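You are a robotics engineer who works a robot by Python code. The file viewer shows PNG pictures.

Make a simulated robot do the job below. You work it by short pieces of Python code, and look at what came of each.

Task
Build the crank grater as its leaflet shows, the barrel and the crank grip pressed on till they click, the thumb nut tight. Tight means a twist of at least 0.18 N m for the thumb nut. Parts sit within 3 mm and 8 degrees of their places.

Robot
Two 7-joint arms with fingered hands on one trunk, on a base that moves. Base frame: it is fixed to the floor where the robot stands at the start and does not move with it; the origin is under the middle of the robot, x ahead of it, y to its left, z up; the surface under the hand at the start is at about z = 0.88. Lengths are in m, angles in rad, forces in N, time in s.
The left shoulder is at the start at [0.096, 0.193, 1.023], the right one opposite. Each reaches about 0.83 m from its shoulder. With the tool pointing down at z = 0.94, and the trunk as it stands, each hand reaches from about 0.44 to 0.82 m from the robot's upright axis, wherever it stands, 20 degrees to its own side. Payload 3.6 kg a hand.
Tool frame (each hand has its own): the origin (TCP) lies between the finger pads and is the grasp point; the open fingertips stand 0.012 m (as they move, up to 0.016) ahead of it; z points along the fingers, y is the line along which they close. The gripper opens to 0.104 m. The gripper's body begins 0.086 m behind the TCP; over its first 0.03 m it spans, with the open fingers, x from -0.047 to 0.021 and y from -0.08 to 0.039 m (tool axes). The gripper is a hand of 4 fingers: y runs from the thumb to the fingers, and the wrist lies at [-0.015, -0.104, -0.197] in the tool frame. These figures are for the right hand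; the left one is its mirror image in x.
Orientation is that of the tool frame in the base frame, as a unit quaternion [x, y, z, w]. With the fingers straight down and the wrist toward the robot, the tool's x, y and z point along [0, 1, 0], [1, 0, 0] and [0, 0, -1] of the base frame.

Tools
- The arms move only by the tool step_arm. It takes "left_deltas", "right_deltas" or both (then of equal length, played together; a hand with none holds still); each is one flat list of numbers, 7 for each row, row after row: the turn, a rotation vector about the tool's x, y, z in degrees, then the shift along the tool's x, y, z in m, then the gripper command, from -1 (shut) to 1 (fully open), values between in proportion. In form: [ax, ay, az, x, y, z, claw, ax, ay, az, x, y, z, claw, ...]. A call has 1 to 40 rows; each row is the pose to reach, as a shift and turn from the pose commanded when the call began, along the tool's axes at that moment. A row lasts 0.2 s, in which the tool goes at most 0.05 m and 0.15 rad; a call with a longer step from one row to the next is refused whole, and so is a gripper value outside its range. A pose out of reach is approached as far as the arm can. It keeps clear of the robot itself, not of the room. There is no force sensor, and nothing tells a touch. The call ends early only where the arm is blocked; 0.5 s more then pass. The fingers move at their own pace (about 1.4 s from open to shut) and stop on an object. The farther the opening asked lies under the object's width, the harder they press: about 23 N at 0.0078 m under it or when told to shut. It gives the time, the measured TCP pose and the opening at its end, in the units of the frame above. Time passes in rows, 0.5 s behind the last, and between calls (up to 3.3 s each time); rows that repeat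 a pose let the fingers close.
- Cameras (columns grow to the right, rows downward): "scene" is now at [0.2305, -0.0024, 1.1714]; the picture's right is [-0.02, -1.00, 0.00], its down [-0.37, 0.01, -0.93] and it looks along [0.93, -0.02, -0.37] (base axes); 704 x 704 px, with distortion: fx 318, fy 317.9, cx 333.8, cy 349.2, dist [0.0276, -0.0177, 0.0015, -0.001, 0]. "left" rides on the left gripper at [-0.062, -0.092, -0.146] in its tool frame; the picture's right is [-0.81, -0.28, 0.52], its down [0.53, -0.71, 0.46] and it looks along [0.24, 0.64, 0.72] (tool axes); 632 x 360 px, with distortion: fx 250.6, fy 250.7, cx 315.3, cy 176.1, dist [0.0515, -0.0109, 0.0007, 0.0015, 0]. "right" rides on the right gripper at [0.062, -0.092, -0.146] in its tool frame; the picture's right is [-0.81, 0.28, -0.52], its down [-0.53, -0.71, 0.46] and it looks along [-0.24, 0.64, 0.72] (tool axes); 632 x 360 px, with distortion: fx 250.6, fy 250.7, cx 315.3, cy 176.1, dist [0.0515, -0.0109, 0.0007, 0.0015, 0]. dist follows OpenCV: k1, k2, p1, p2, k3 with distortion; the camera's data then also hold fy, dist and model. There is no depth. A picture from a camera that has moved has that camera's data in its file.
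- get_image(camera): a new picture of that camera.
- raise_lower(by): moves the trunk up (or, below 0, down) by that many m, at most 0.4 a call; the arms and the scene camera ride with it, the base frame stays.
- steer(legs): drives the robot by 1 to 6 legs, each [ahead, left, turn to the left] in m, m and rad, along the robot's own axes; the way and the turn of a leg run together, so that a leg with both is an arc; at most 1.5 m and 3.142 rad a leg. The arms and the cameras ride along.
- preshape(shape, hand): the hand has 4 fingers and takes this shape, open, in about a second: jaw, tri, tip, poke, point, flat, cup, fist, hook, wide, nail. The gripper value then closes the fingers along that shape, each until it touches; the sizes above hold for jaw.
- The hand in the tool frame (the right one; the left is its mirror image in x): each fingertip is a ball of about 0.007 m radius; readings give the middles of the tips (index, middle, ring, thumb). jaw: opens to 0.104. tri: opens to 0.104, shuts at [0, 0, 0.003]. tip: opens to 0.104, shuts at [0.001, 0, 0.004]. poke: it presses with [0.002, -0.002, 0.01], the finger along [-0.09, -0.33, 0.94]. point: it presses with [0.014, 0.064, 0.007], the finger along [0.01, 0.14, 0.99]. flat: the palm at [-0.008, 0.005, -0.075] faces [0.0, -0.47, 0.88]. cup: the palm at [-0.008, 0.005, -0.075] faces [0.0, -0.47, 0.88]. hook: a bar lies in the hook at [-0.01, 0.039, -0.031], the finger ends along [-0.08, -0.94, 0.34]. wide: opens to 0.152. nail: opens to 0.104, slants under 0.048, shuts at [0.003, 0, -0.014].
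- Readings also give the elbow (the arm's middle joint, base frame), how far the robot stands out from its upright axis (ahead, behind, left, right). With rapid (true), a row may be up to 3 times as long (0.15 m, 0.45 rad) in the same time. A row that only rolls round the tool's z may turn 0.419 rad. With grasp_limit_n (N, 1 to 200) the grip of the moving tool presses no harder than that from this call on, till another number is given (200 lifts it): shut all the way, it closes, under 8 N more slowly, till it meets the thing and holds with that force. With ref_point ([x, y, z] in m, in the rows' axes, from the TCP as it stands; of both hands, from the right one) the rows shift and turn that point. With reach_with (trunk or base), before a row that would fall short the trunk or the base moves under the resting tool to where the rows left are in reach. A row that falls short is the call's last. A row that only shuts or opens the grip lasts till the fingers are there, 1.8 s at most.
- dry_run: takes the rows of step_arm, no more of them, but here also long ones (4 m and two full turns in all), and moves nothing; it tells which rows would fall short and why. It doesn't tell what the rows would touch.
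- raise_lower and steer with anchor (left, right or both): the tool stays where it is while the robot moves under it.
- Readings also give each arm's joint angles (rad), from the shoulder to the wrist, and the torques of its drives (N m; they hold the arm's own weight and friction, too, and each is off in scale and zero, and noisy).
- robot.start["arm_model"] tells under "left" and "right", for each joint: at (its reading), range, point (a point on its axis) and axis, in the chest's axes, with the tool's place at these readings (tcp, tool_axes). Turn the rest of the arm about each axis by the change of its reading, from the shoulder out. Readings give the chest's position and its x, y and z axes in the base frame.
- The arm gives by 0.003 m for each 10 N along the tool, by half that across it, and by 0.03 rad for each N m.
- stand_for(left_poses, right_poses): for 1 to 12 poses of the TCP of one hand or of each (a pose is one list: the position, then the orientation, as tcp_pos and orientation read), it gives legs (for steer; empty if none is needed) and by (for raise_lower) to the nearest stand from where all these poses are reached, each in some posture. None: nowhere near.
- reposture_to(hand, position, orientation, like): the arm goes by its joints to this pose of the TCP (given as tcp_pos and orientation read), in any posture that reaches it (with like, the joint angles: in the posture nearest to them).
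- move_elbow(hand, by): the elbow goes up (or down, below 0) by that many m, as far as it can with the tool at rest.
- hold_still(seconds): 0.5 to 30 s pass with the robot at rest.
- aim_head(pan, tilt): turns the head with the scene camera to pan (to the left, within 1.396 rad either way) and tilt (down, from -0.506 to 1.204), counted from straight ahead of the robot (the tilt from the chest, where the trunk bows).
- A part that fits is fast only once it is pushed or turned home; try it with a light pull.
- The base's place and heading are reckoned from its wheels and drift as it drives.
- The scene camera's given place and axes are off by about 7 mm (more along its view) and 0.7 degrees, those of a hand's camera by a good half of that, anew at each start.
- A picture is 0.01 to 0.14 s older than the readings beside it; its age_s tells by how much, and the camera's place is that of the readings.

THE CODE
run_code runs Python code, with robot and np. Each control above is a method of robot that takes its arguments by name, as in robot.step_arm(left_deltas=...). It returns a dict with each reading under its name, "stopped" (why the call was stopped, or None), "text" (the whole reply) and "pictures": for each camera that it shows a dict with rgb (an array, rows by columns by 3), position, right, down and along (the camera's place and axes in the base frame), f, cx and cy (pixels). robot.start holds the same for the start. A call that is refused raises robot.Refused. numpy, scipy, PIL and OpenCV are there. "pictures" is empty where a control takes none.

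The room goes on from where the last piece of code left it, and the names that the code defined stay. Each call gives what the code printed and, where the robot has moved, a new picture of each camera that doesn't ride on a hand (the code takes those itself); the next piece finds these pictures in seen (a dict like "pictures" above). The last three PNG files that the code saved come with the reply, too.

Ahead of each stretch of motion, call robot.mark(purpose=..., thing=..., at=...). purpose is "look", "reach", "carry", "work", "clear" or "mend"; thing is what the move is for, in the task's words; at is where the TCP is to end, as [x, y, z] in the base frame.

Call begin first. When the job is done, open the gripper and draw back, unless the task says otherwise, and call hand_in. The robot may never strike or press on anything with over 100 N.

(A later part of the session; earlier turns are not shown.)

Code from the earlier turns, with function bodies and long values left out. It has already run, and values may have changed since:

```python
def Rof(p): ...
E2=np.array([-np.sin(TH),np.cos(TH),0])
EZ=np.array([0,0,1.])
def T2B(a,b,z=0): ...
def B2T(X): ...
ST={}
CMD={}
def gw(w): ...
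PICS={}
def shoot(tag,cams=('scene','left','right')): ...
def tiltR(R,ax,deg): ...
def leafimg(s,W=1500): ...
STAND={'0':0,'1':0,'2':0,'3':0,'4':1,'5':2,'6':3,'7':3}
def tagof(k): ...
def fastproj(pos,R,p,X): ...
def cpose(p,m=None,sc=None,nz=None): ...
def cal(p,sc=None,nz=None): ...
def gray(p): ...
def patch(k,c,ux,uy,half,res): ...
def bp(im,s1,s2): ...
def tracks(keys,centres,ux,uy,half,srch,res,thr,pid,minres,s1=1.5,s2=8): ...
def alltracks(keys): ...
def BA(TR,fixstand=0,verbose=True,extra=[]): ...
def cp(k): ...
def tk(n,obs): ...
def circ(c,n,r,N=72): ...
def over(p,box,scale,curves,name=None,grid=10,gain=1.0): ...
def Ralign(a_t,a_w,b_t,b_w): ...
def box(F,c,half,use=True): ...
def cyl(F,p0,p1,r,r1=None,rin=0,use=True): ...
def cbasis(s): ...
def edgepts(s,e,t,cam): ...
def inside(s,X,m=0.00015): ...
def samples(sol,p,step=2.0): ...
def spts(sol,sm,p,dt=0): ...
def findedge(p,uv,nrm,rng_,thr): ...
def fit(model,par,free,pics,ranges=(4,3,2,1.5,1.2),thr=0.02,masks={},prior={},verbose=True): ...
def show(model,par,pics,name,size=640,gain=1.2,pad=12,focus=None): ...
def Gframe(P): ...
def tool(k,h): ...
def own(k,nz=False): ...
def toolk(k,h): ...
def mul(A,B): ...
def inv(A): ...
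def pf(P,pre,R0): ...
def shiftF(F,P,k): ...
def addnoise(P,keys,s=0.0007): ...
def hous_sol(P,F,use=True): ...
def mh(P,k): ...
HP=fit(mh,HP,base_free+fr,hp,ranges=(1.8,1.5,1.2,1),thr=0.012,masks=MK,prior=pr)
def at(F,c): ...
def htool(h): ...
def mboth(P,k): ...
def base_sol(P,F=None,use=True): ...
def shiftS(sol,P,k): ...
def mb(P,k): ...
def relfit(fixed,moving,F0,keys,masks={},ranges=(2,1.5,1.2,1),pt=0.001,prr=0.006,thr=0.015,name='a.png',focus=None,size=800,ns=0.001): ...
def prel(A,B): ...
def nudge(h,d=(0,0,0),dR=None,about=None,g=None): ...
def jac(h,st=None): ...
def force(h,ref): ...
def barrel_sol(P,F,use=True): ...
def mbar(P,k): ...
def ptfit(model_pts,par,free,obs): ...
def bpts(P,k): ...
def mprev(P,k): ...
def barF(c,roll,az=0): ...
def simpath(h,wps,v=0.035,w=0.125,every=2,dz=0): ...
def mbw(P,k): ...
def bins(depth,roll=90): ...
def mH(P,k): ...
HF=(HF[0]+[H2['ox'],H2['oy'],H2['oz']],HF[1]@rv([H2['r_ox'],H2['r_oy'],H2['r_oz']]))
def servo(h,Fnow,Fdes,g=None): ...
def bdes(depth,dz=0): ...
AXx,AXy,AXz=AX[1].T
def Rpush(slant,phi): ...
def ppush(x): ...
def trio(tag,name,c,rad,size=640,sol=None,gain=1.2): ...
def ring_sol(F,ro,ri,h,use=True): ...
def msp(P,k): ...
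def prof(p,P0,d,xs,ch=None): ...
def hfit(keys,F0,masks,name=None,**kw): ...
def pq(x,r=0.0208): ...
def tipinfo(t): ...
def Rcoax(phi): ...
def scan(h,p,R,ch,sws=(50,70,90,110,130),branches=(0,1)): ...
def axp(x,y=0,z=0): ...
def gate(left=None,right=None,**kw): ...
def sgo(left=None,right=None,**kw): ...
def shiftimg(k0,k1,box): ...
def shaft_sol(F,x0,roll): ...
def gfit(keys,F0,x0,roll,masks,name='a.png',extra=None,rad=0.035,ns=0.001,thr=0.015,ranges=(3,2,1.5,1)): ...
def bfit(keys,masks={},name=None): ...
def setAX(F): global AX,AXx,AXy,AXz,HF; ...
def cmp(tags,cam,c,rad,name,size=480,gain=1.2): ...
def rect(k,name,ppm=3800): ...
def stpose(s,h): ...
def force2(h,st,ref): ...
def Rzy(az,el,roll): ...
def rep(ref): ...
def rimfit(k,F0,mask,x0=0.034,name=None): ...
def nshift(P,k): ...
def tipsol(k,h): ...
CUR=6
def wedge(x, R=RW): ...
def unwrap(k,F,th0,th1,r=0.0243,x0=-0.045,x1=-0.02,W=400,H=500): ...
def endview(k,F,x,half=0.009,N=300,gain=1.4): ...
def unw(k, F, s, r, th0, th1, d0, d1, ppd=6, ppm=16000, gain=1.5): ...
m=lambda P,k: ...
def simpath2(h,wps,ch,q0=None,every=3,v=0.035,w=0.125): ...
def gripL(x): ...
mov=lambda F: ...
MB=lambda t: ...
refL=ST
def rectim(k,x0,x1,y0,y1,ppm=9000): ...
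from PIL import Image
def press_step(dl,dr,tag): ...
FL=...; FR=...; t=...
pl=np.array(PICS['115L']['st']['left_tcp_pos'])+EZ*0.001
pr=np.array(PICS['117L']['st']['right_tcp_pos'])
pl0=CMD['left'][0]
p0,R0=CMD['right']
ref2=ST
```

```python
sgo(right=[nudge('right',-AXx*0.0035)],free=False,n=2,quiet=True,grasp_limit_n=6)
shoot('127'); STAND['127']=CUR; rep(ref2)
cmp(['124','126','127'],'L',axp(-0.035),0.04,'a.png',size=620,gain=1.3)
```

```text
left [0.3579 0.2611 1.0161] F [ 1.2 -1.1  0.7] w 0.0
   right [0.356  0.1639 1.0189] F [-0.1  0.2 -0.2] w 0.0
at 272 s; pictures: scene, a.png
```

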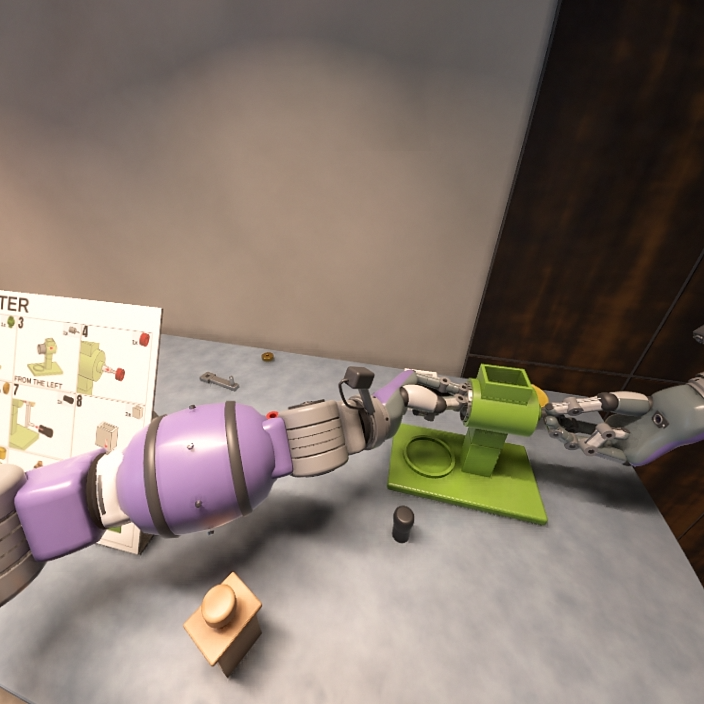

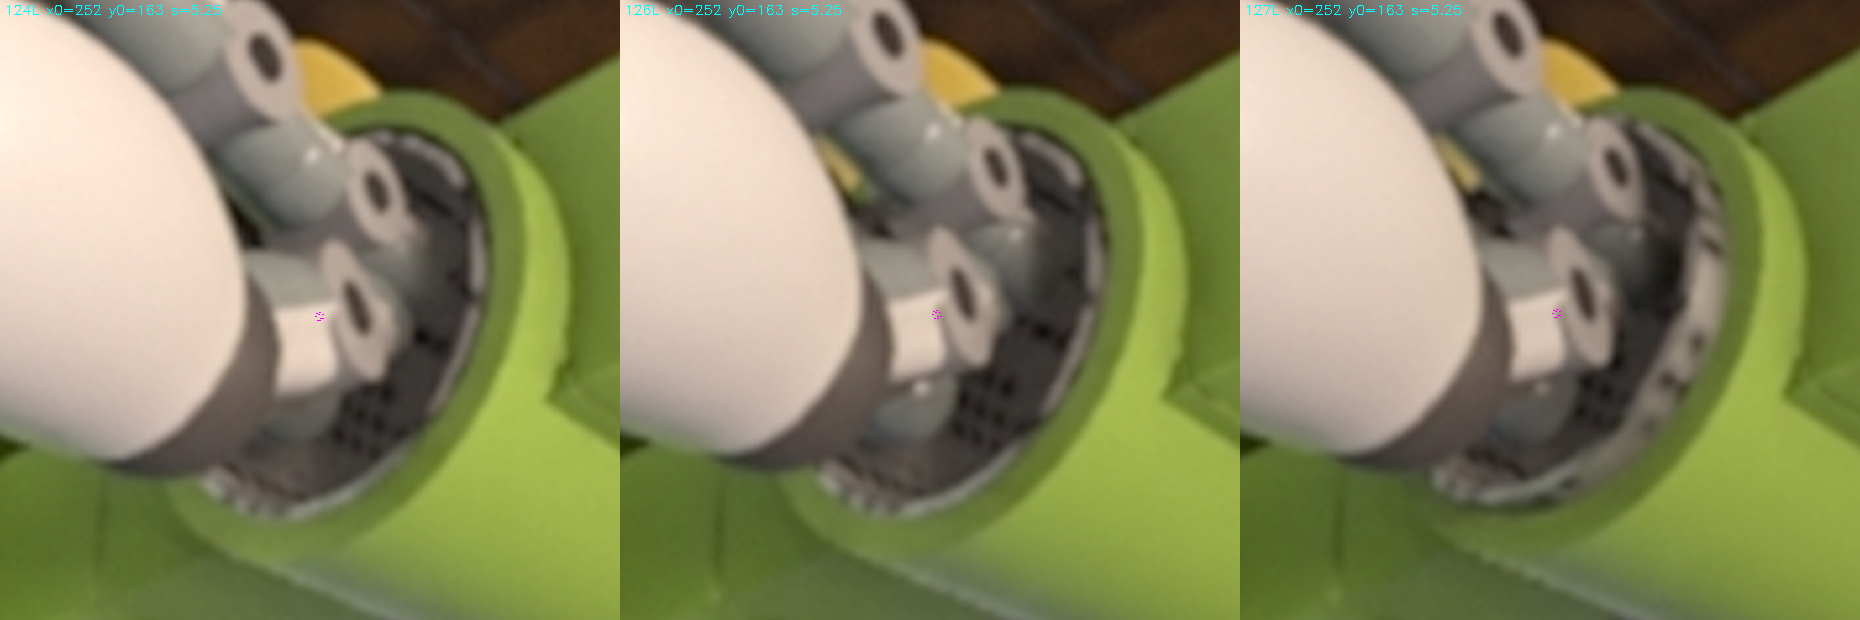

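```python
import os
cen=T2B(0.2,0.84,1.02); nrm=np.cross(-E2,(T2B(0.122,0,0.88)-T2B(0.274,0,1.143))); nrm/=np.linalg.norm(nrm)
L=[]
for k in PICS:
    try: p=cp(k)
    except Exception as e: continue
    d=cen-p['position']; z=d@p['along']
    if z<0.05: continue
    uv=fastproj(p['position'],Rof(p),p,cen[None])[0][0]; H,W=p['rgb'].shape[:2]
    if 0<uv[0]<W and 0<uv[1]<H: L.append((p['f']/np.linalg.norm(d)*np.sqrt(abs(d@nrm)/np.linalg.norm(d)),k,uv.round()))
L.sort(reverse=True); print(L[:12])
im=rectim(L[0][1],0,0.44,0,0.31,4000); Image.fromarray(im).save('a.png')
```

```text
[(np.float64(680.9800960812643), '16S', array([330., 311.])), (np.float64(678.7748917117605), '13S', array([331., 312.])), (np.float64(677.2858019657585), '12S', array([331., 313.])), (np.float64(603.8502430350943), '5S', array([356., 421.])), (np.float64(586.1202506553435), '10S', array([532., 482.])), (np.float64(585.4022952290461), '7S', array([532., 482.])), (np.float64(585.3549704852621), '6S', array([532., 482.])), (np.float64(582.1601113587669), '4S', array([293., 406.])), (np.float64(557.3084759291968), '1S', array([355., 294.])), (np.float64(549.8455602240037), '16R', array([ 67., 100.])), (np.float64(549.267933831968), '12R', array([ 68., 100.])), (np.float64(495.54390023296764), '11S', array([335., 347.]))]
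at 272 s; pictures: a.png
```

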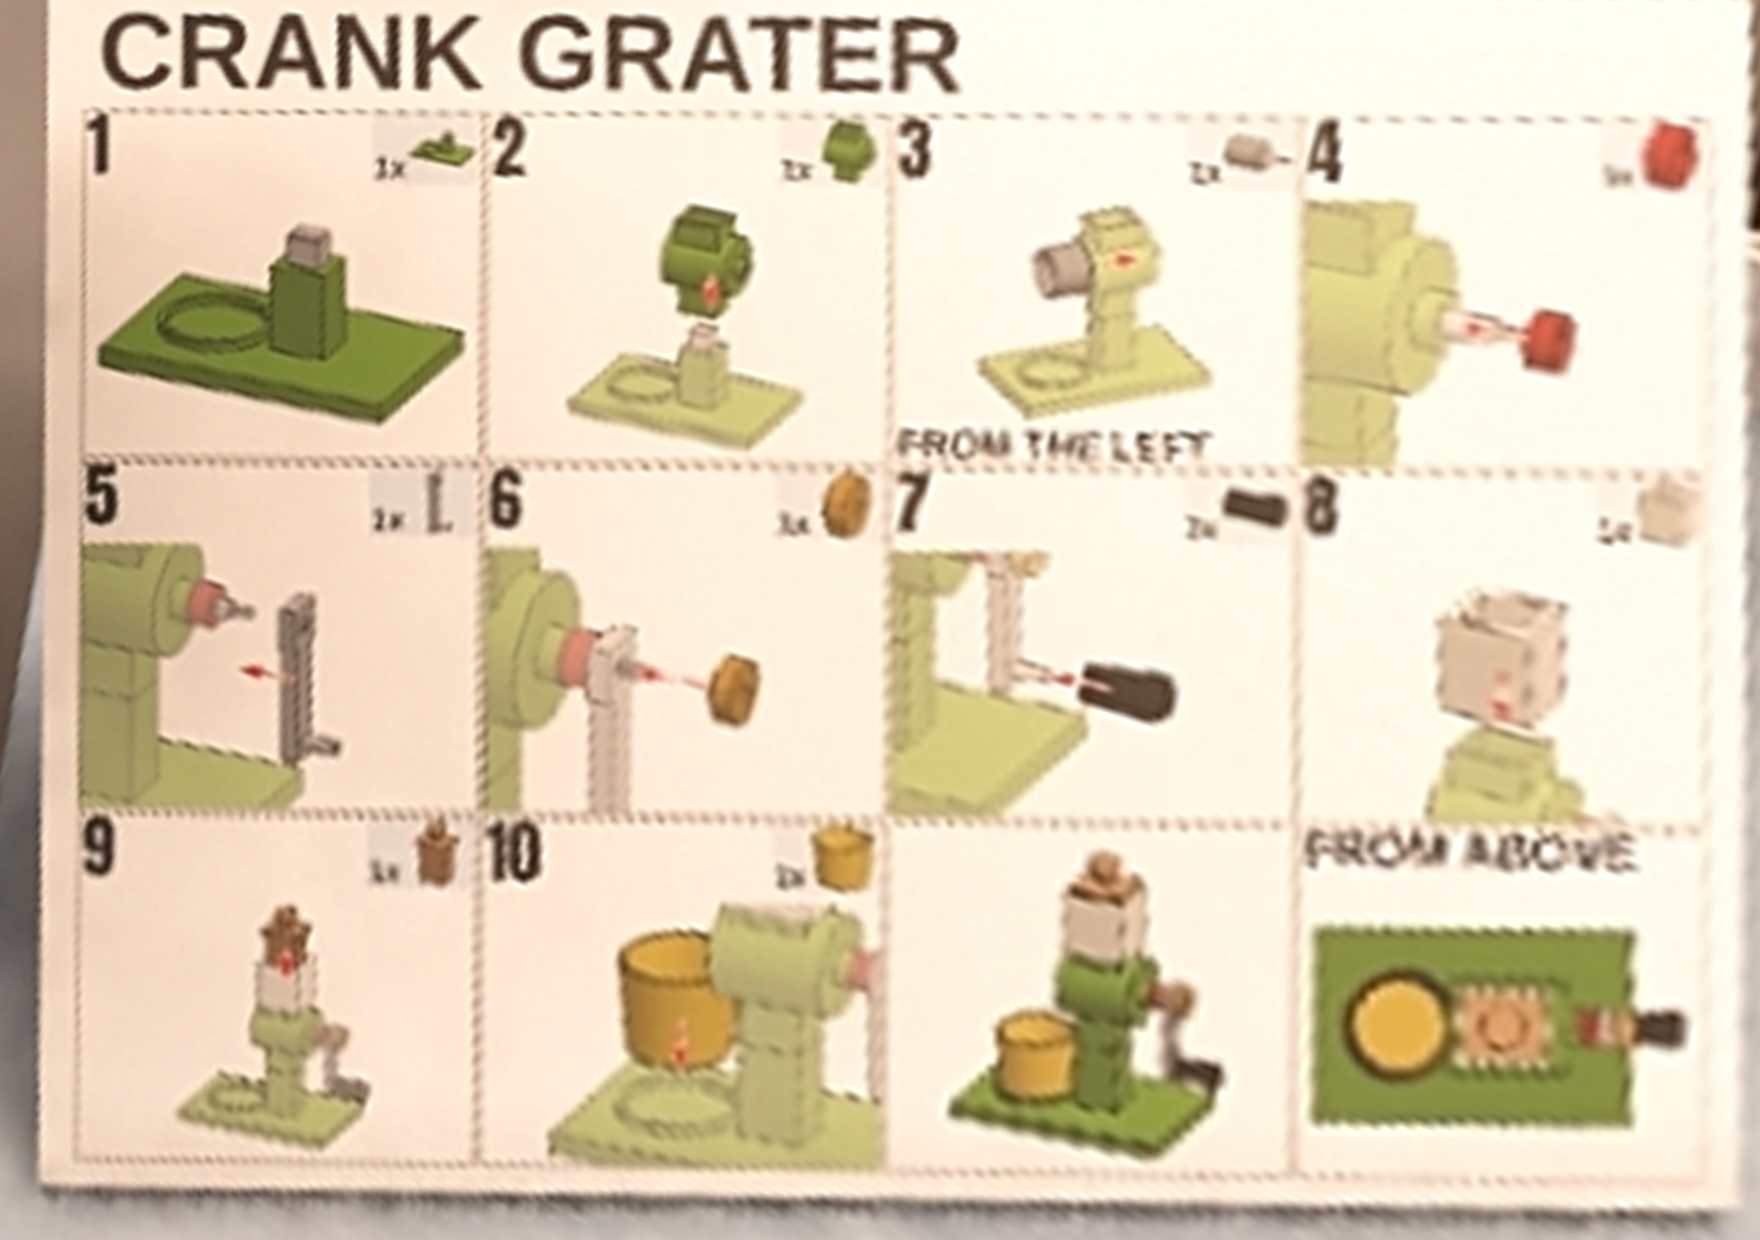

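```python
cmp(['117','119','121','122','123','124'],'S',axp(0.066),0.035,'a.png',size=560,gain=1.5)
seam=at(HF,[0,0,0]); print(B2T(seam))
cmp(['117','123','127'],'S',seam,0.035,'b.png',size=560,gain=1.4)
show(lambda P,k:[cyl((seam,np.eye(3)),[0,0,0],[0,0,.0005],0.0005)],{}, {k:own(k) for k in ['117L','123L','127L','117R','123R','127R']},'c.png',focus=(seam,0.035),size=560,gain=1.6)
```

```text
Traceback (most recent call last):
  File "code154", line 2, in <module>
    seam=at(HF,[0,0,0]); print(B2T(seam))
                               ~~~^^^^^^
  File "code7", line 6, in B2T
    d=np.array(X,float)-[TO[0],TO[1],0]; return np.array([d@E1,d@E2,d[2]])
      ~~~~~~~~^^^^^^^^^
ValueError: setting an array element with a sequence. The requested array has an inhomogeneous shape after 2 dimensions. The detected shape was (2, 3) + inhomogeneous part.
at 272 s; pictures: a.png
```

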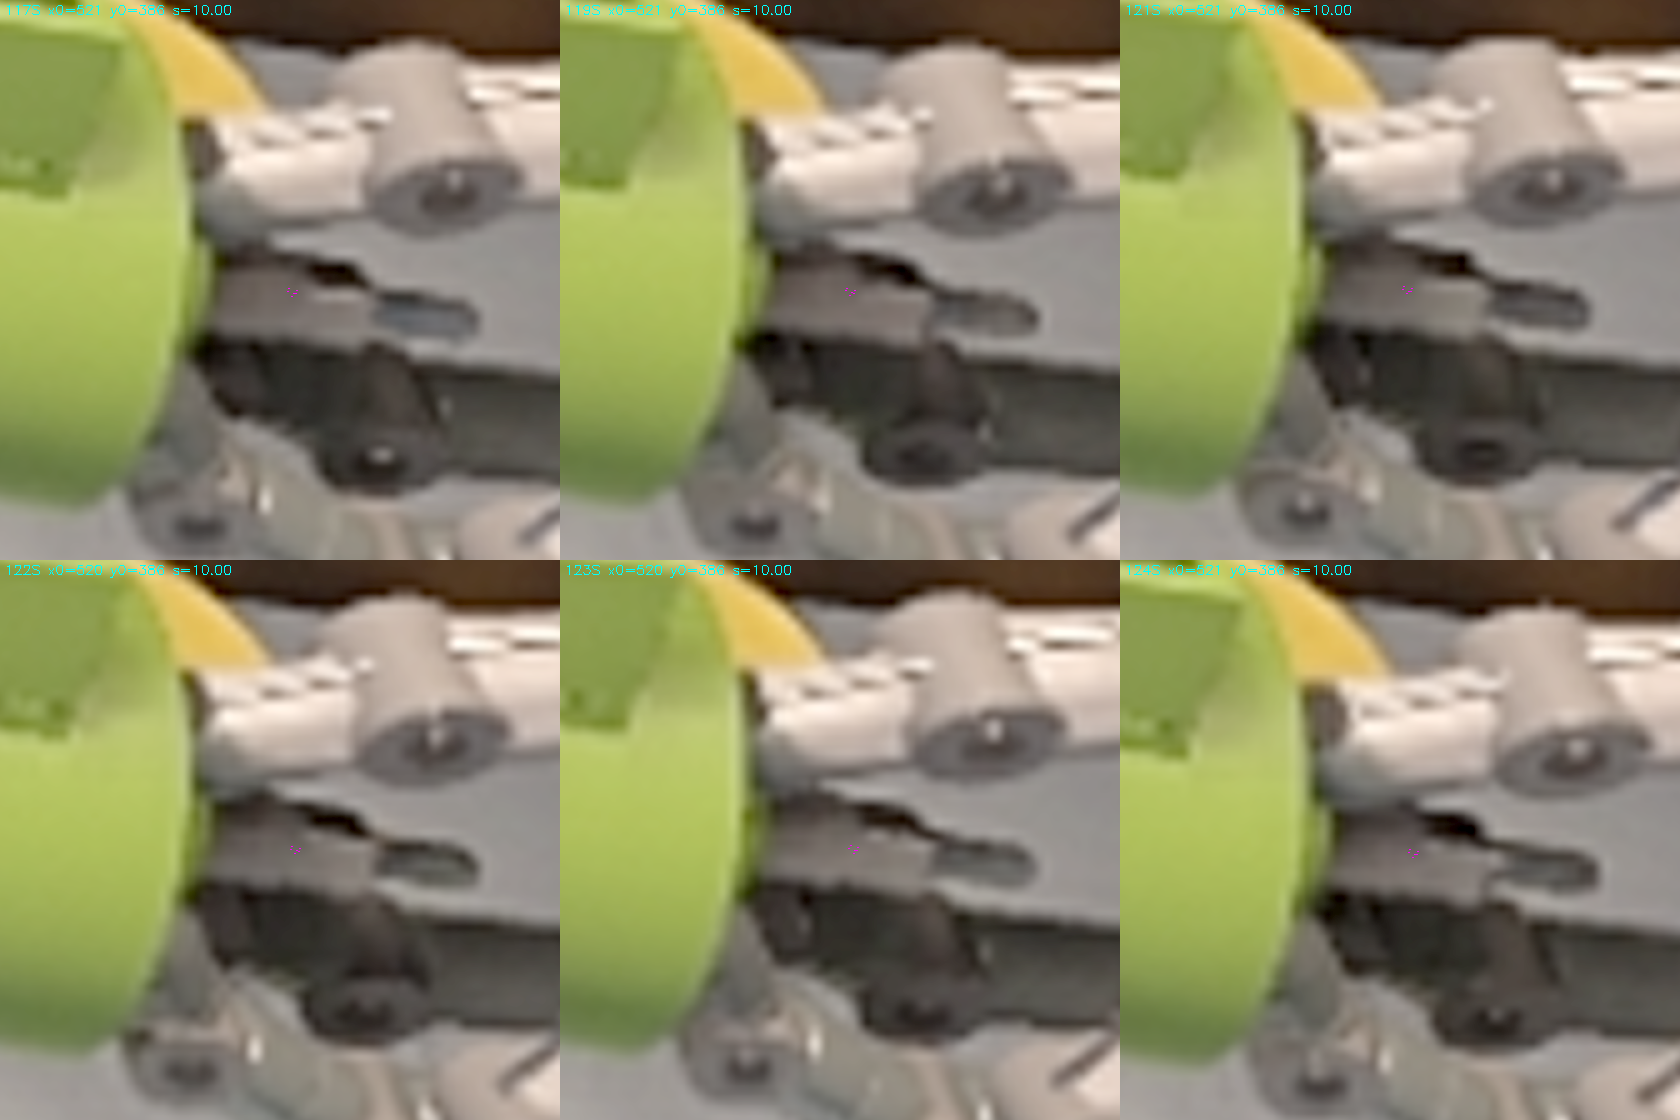

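```python
seam=HF[0]; print(B2T(seam))
cmp(['117','123','127'],'S',seam,0.035,'b.png',size=560,gain=1.4)
show(lambda P,k:[cyl((seam,np.eye(3)),[0,0,0],[0,0,.0005],0.0005)],{}, {k:own(k) for k in ['117L','123L','127L','117R','123R','127R']},'c.png',focus=(seam,0.035),size=560,gain=1.6)
for k in sorted([k for k in PICS if k.endswith('S') and k[:-1].isdigit() and int(k[:-1])<45],key=lambda s:int(s[:-1])):
    st=PICS[k]['st']; print(k,round(st['time'],1),B2T(np.array(st['left_tcp_pos'])),st['left_grip_width'],B2T(np.array(st['right_tcp_pos'])),st['right_grip_width'])
```

```text
[0.3556 0.2322 0.9603]
Traceback (most recent call last):
  File "code155", line 5, in <module>
    st=PICS[k]['st']; print(k,round(st['time'],1),B2T(np.array(st['left_tcp_pos'])),st['left_grip_width'],B2T(np.array(st['right_tcp_pos'])),st['right_grip_width'])
       ~~~~~~~^^^^^^
KeyError: 'st'
at 272 s; pictures: b.png, c.png
```

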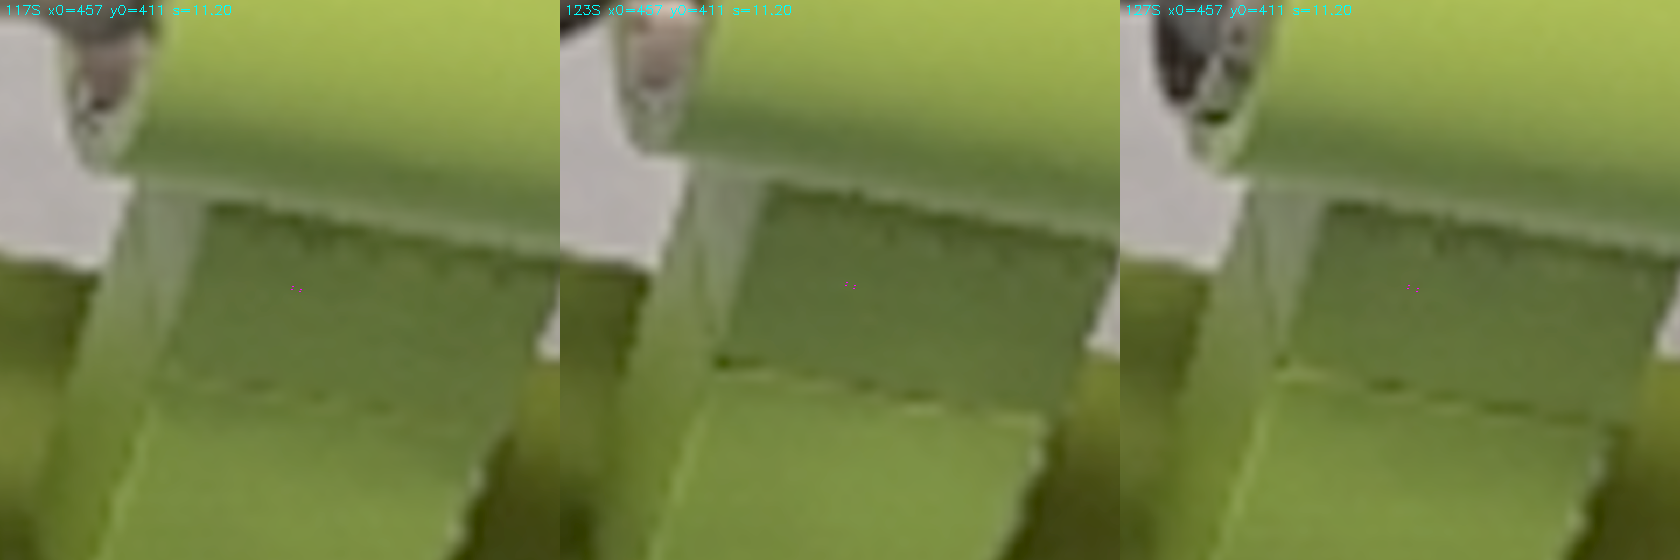

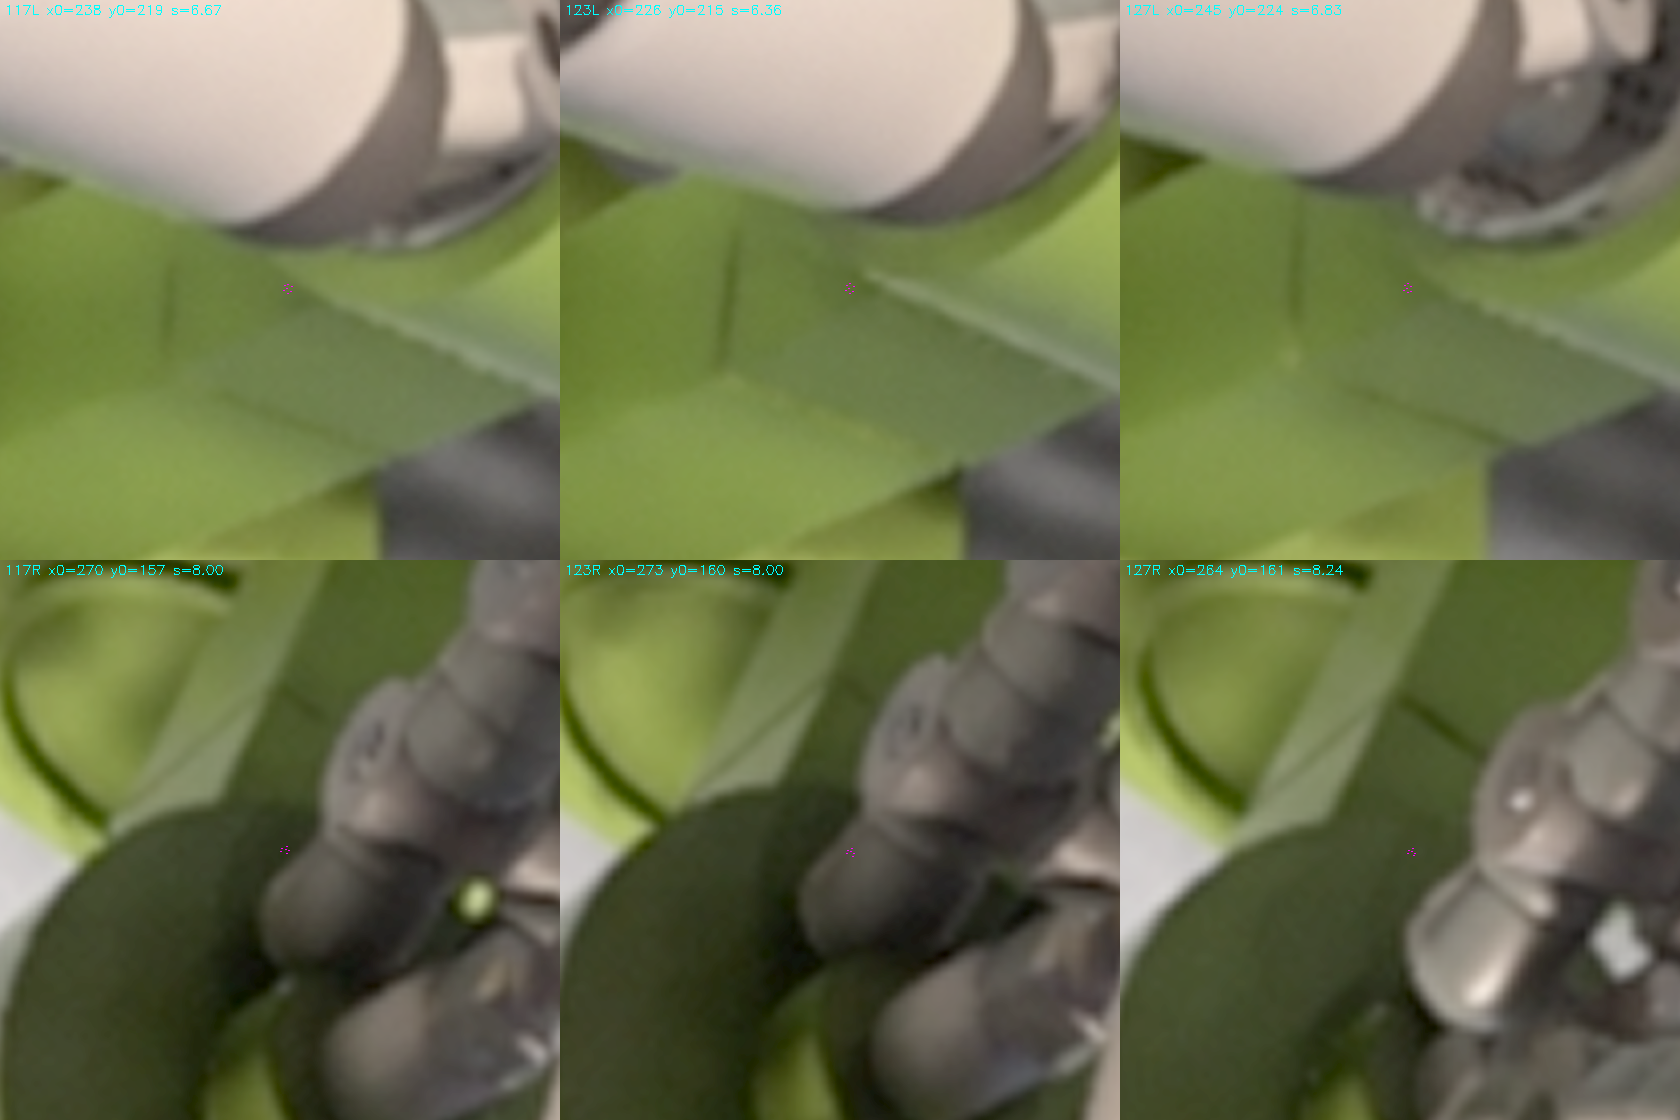

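```python
prev=None
for k in sorted([k for k in PICS if k.endswith('S') and k[:-1].isdigit() and int(k[:-1])<73 and 'st' in PICS[k]],key=lambda s:int(s[:-1])):
    st=PICS[k]['st']
    fl=force2('left',st,prev) if prev else ''; fr=force2('right',st,prev) if prev else ''
    print(k,round(st['time'],1),'L',B2T(np.array(st['left_tcp_pos'])),st['left_grip_width'],fl,'R',B2T(np.array(st['right_tcp_pos'])),st['right_grip_width'],fr); prev=st
```

```text
5S 17.5 L [0.3143 1.0097 1.4259] 0.1035  R [0.2778 0.6377 1.42  ] 0.1036 
6S 20.2 L [0.0186 1.2448 1.4284] 0.1035 [-0.1 -0.1 -0.4] R [0.2799 0.977  1.4191] 0.1036 [-0.1 -0.4  0.2]
7S 23.0 L [0.0188 1.2442 1.4264] 0.1035 [ 0.5 -0.1  0.3] R [0.4244 0.9552 1.1307] 0.1036 [-1.5 -3.1  6.7]
10S 30.9 L [0.019  1.2441 1.4262] 0.1035 [-0.2  0.1  0.4] R [0.2892 0.9593 1.341 ] 0.0332 [ 1.6  1.8 -1.5]
11S 35.2 L [0.2265 0.9603 1.426 ] 0.1035 [-0.  -0.  -0.4] R [-0.0272  0.6613  1.342 ] 0.0325 [-0.1 -0.1  0.1]
12S 37.3 L [0.2253 0.9598 1.297 ] 0.1035 [ 2.1 -1.6 -3.4] R [-0.029   0.662   1.2128] 0.033 [ 1.3 -1.5 -2.9]
13S 41.2 L [0.5289 1.0036 0.952 ] 0.0897 [-30.2  23.2  14.1] R [-0.0289  0.6619  1.2123] 0.0325 [-0.4  0.2 -0. ]
16S 49.9 L [0.3005 0.9902 1.2493] 0.0408 [ 2.4 -1.7  1.4] R [-0.0286  0.6627  1.2114] 0.0325 [-0.2  0.2  0.6]
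17S 58.3 L [0.3526 0.5327 1.2495] 0.041 [-0.1  0.4  0.3] R [0.2631 0.076  1.2105] 0.0323 [ 0.1 -0.2 -0.1]
18S 60.7 L [0.3526 0.5327 1.2495] 0.041 [ 0.3  0.1 -0.3] R [0.3599 0.2405 1.0884] 0.0322 [-4.2 -1.7  8.3]
19S 62.3 L [0.3524 0.5328 1.2495] 0.041 [ 0.5  0.2 -0.2] R [0.3569 0.2388 1.0726] 0.0324 [ 1.2  0.3 -4.8]
20S 63.7 L [0.3525 0.532  1.249 ] 0.041 [-0.9 -0.2  0.6] R [0.3577 0.2398 1.059 ] 0.0327 [-0.4 -1.1 -7.1]
21S 64.9 L [0.3517 0.5314 1.2499] 0.041 [ 0.2  0.3 -0.2] R [0.3572 0.2396 1.0565] 0.0332 [-0.8 -1.1 -5.5]
22S 65.4 L [0.3511 0.5313 1.2503] 0.041 [ 0.7 -0.1 -0.3] R [0.3573 0.2396 1.0561] 0.0333 [ 0.6  0.6 -5.4]
23S 66.8 L [0.353  0.5323 1.2491] 0.0412 [-0.8 -0.5  0.4] R [0.3573 0.2386 1.0588] 0.0326 [-1.2 -0.1 27.6]
24S 70.3 L [0.3526 0.5322 1.2489] 0.0412 [ 0.3  0.5 -0.2] R [0.356  0.1279 1.1028] 0.102 [-3.5  0.8  3.8]
25S 73.8 L [0.2359 0.2269 0.9234] 0.0405 [-0.8  3.7  0.7] R [0.3564 0.1282 1.1026] 0.102 [ 1.1  1.  -1.2]
26S 75.3 L [0.2289 0.2259 0.9025] 0.0404 [-2.1 -0.6 -1.3] R [0.3563 0.1284 1.1026] 0.102 [-0.7 -1.   0.7]
27S 76.7 L [0.2274 0.2269 0.9   ] 0.0978 [1.5 0.5 1.5] R [0.3563 0.1283 1.1025] 0.102 [ 0.   0.2 -0.2]
28S 76.7 L [0.2274 0.2269 0.9   ] 0.0978 [0. 0. 0.] R [0.3563 0.1283 1.1025] 0.102 [0. 0. 0.]
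29S 82.8 L [0.2305 0.2568 0.9091] 0.0776 [-1.1 -0.8 -0.5] R [0.3564 0.1282 1.1024] 0.102 [ 0.1  0.2 -0.3]
30S 86.2 L [0.2274 0.2553 0.9591] 0.0437 [ 0.8 -0.1  1.2] R [0.3567 0.1268 1.1023] 0.102 [-0.9 -1.   0.9]
31S 88.8 L [0.3519 0.3763 1.0154] 0.0434 [-6.3  1.4  2.5] R [0.3568 0.1268 1.1026] 0.102 [ 1.   1.1 -0.8]
32S 90.5 L [0.355  0.319  1.0208] 0.0434 [ 2.1 -0.9 -0.5] R [0.3568 0.1268 1.1025] 0.102 [-1.2 -1.1  0.8]
33S 92.1 L [0.3525 0.3029 1.0199] 0.0434 [-1.5  0.3 -0.1] R [0.3567 0.1268 1.1027] 0.102 [ 0.9  0.7 -0.6]
34S 93.6 L [0.3541 0.2831 1.0188] 0.0427 [ 1.7 -1.2  0.7] R [0.3568 0.1269 1.1026] 0.102 [ 0.1  0.1 -0. ]
35S 97.3 L [0.3578 0.3301 1.0169] 0.0604 [ 0.9  3.1 -1.9] R [0.3566 0.1269 1.1027] 0.102 [-0.1 -0.2 -0. ]
36S 98.6 L [0.3561 0.3206 1.0144] 0.0325 [-3.2  1.8  0.4] R [0.3567 0.1268 1.1027] 0.102 [-0.2 -0.2  0.3]
37S 100.2 L [0.3563 0.3033 1.0158] 0.0304 [-1.6  0.8 -0.1] R [0.3566 0.1269 1.1027] 0.102 [ 0.3  0.5 -0.4]
38S 102.2 L [0.3558 0.2925 1.0149] 0.0308 [-0.  -0.3 -0. ] R [0.3574 0.2213 1.0179] 0.0891 [ 0.4  0.4 -0.1]
39S 104.1 L [0.3558 0.2924 1.0149] 0.0345 [-0.1  0.6 -0. ] R [0.3572 0.2212 1.0178] 0.0565 [ 0.4 -0.3  1. ]
40S 105.3 L [0.3563 0.2842 1.0155] 0.0312 [ 1.3 -1.6  0.3] R [0.3577 0.221  1.0178] 0.0523 [-1.2  0.2 -0.3]
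41S 106.2 L [0.3556 0.2807 1.0163] 0.0335 [-2.2 -2.  -0.2] R [0.3576 0.2212 1.0179] 0.0523 [-0.6  0.3  0.9]
42S 107.8 L [0.357  0.274  1.0144] 0.0269 [ 1.4 -0.1  0.5] R [0.3576 0.221  1.0178] 0.0521 [ 0.8  0.4 -0.7]
43S 110.3 L [0.342  0.2854 1.0262] 0.0002 [ 1.9  1.1 -0.4] R [0.3576 0.2211 1.0179] 0.0521 [-0.6 -1.2 -0.3]
44S 111.3 L [0.3422 0.2813 1.0262] 0.0002 [-1.3  0.4  0.3] R [0.3576 0.2212 1.0179] 0.0521 [-0.3 -0.4  0.4]
45S 111.9 L [0.3414 0.2783 1.0271] 0.0002 [ 0.7 -5.7 -0. ] R [0.3577 0.2211 1.0178] 0.0521 [-0.   0.9  0.3]
46S 113.0 L [0.3427 0.2727 1.0256] 0.0002 [-0.4 -3.   2.5] R [0.3571 0.2199 1.0186] 0.052 [ 1.1  2.7 -1.3]
47S 113.7 L [0.3433 0.27   1.0234] 0.0002 [ 0.8 -5.3  2.2] R [0.3573 0.2197 1.0188] 0.052 [1.2 1.7 0.2]
48S 114.9 L [0.3451 0.2662 1.0229] 0.0002 [-1.3 -7.9  3. ] R [0.358  0.2217 1.0195] 0.0523 [ 4.2 11.5 -3. ]
49S 116.8 L [0.3391 0.2808 1.0277] 0.0002 [-1.2 24.6 -7.2] R [0.3573 0.2208 1.0181] 0.0509 [ -6.9 -15.4  -0.7]
50S 118.3 L [0.3419 0.2936 1.0264] 0.0002 [-0.3  1.2 -0.5] R [0.3575 0.2201 1.0159] 0.0512 [-0.8 -0.  -9.5]
51S 125.2 L [0.3429 0.2922 1.0255] 0.0002 [ 2.7 -2.9 -0.6] R [0.3525 0.0949 1.0346] 0.04 [ 5.8 -3.2  7.1]
52S 128.4 L [0.3429 0.292  1.0255] 0.0002 [-0.9  1.2 -0. ] R [0.3563 0.1077 1.015 ] 0.059 [-1.  -4.8  1.5]
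53S 131.3 L [0.3429 0.2921 1.0255] 0.0002 [ 0.2 -0.4  0.1] R [0.3535 0.1677 1.017 ] 0.0271 [ 2.3  2.8 -1. ]
54S 133.2 L [0.3429 0.2921 1.0255] 0.0002 [-0.2  0.1  0.1] R [0.3538 0.1676 1.0173] 0.0033 [-0.9 -0.5 -1. ]
55S 134.8 L [0.3429 0.2909 1.0258] 0.0002 [ 0.3 -0.1 -0.3] R [0.3556 0.1694 1.0175] 0.0033 [1.1 3.5 0. ]
56S 137.4 L [0.3429 0.2912 1.0258] 0.0002 [-0.2  0.1  0.1] R [0.3541 0.1611 1.0167] 0.0006 [ 0.  -2.7  0.6]
57S 138.4 L [0.3429 0.2911 1.0257] 0.0002 [-0.3  0.3  0.2] R [0.3543 0.1656 1.0172] 0.0011 [ 0.4  1.3 -0.2]
58S 141.3 L [0.3553 0.2387 1.018 ] 0.095 [ 4.3 -5.4  0.7] R [0.3537 0.1619 1.0172] 0.0013 [-0.7 -2.4  0.8]
59S 143.6 L [0.3536 0.2392 1.0185] 0.0543 [ 3.4 -1.1 -1.9] R [0.3536 0.1605 1.0234] 0.0001 [ -0.2   2.2 -10.7]
60S 144.3 L [0.3537 0.2395 1.0184] 0.054 [-5.4  7.7  0.6] R [0.3549 0.1591 1.0216] 0.0001 [-0.3 -5.6  1.8]
61S 145.2 L [0.3536 0.2406 1.0177] 0.0533 [ 2.5  1.5 -0.1] R [0.3531 0.1528 1.0208] 0.0001 [0.6 1.1 1.5]
62S 147.4 L [0.354  0.2405 1.0179] 0.0533 [ 1.7 -7.8  0.9] R [0.3543 0.1477 1.0156] 0.0911 [-0.7  2.1  7.4]
63S 151.5 L [0.354  0.2404 1.018 ] 0.0533 [ 0.1  0.1 -0.9] R [0.3557 0.1628 1.0159] 0.0287 [ 0.1  1.  -0.3]
64S 153.8 L [0.354  0.2404 1.018 ] 0.0533 [ 0.  -0.1  0.3] R [0.357  0.1615 1.0148] 0.0035 [0.2 0.4 0.4]
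65S 155.3 L [0.3541 0.2407 1.0178] 0.0532 [-0.2  4.2 -0.9] R [0.3569 0.1596 1.0144] 0.0022 [-0.9 -5.4  0.9]
66S 156.0 L [0.3534 0.2428 1.0185] 0.0527 [-1.1  4.  -0.2] R [0.3559 0.1569 1.0155] 0.002 [ 0.2 -4.9  1. ]
67S 156.9 L [0.3536 0.2432 1.0178] 0.0526 [ 2.9 -4.3  0.8] R [0.3573 0.1484 1.0134] 0.0006 [2.  8.2 2.6]
68S 160.6 L [0.3562 0.2952 1.0172] 0.0944 [-2.5 -6.1 -0.3] R [0.3594 0.1331 1.0164] 0.0951 [-1.7  0.6 -4.4]
69S 164.3 L [0.3558 0.2922 1.0174] 0.094 [ 1.7 -1.5  0. ] R [0.3589 0.133  1.0163] 0.1039 [-3.2 -8.2  3.6]
70S 167.6 L [0.362  0.2689 1.0157] 0.0556 [ -3.3 -32.4  -6.3] R [0.3562 0.1773 1.0184] 0.0364 [ 3.6 15.   1.8]
71S 174.1 L [0.3466 0.2846 1.0136] 0.0002 [ 1.  32.7  6. ] R [0.3577 0.1802 1.02  ] 0.0368 [-2.2 -9.9 -3.1]
72S 176.2 L [0.3562 0.2502 1.0147] 0.0002 [ 3.5 -5.2 -0.6] R [0.3552 0.18   1.0196] 0.022 [ 0.1 -2.1  0.2]
at 272 s; pictures: none, as the robot has not moved
```

```python
cmp(['117','119','121','123'],'S',axp(-0.05),0.045,'a.png',size=800,gain=1.4)
cmp(['117','119','121','123'],'R',axp(-0.05),0.05,'b.png',size=600,gain=1.6)
```

```text
at 272 s; pictures: b.png
```

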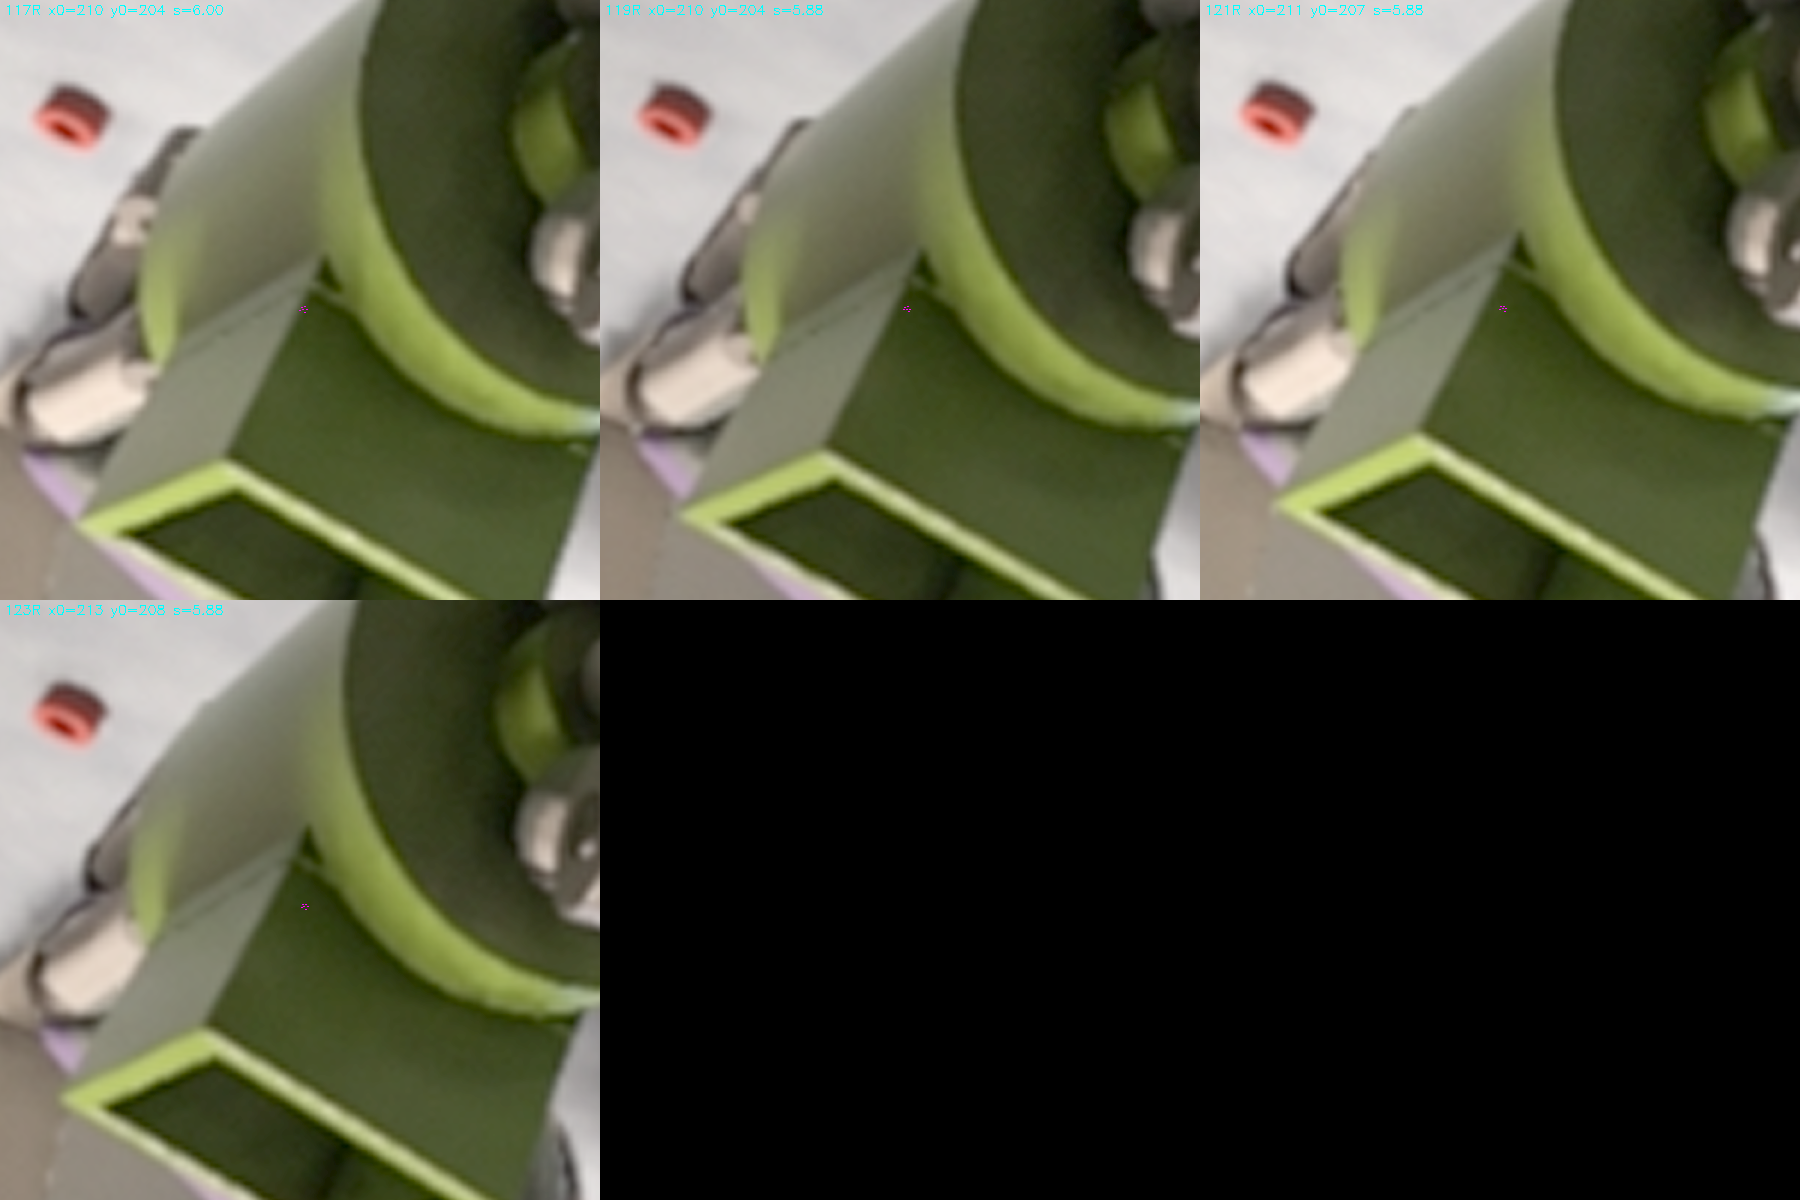

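View a.png

```text
The path a.png is not an absolute path, it should start with `/`. Maybe you meant /a.png?
```

```python
cmp(['117','120','123'],'S',axp(-0.05),0.045,'c.png',size=620,gain=1.4)
print(os.getcwd())
```

```text
/workdir/runs/start0
at 272 s; pictures: c.png
```

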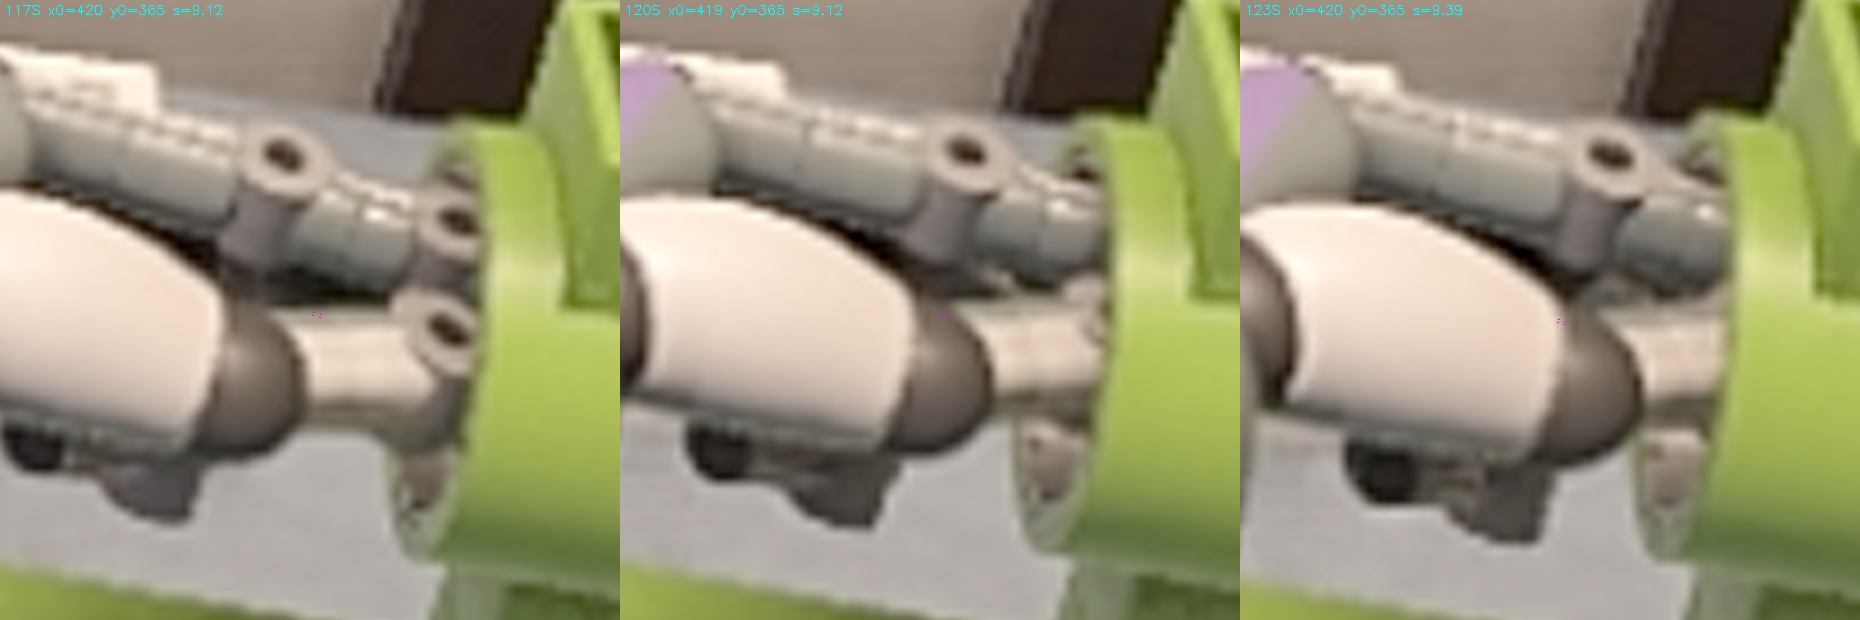

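```python
sol=[cyl(HF,[HP['x2']-0.0002,0,HP['ah']],[HP['x2'],0,HP['ah']],0.0059)]
show(lambda P,k:[cyl((axp(0.05),np.eye(3)),[0,0,0],[0,0,.0005],0.0005)],{}, {k:own(k) for k in ['103R','104R','108R','110R','113R','52R']},'a.png',focus=(axp(0.05),0.022),size=560,gain=2.0)
show(lambda P,k:[cyl((axp(0.05),np.eye(3)),[0,0,0],[0,0,.0005],0.0005)],{}, {k:own(k) for k in ['31L','103L','104L','30L','25L','29L']},'b.png',focus=(axp(-0.02),0.05),size=560,gain=1.8)
```

```text
at 272 s; pictures: a.png, b.png
```

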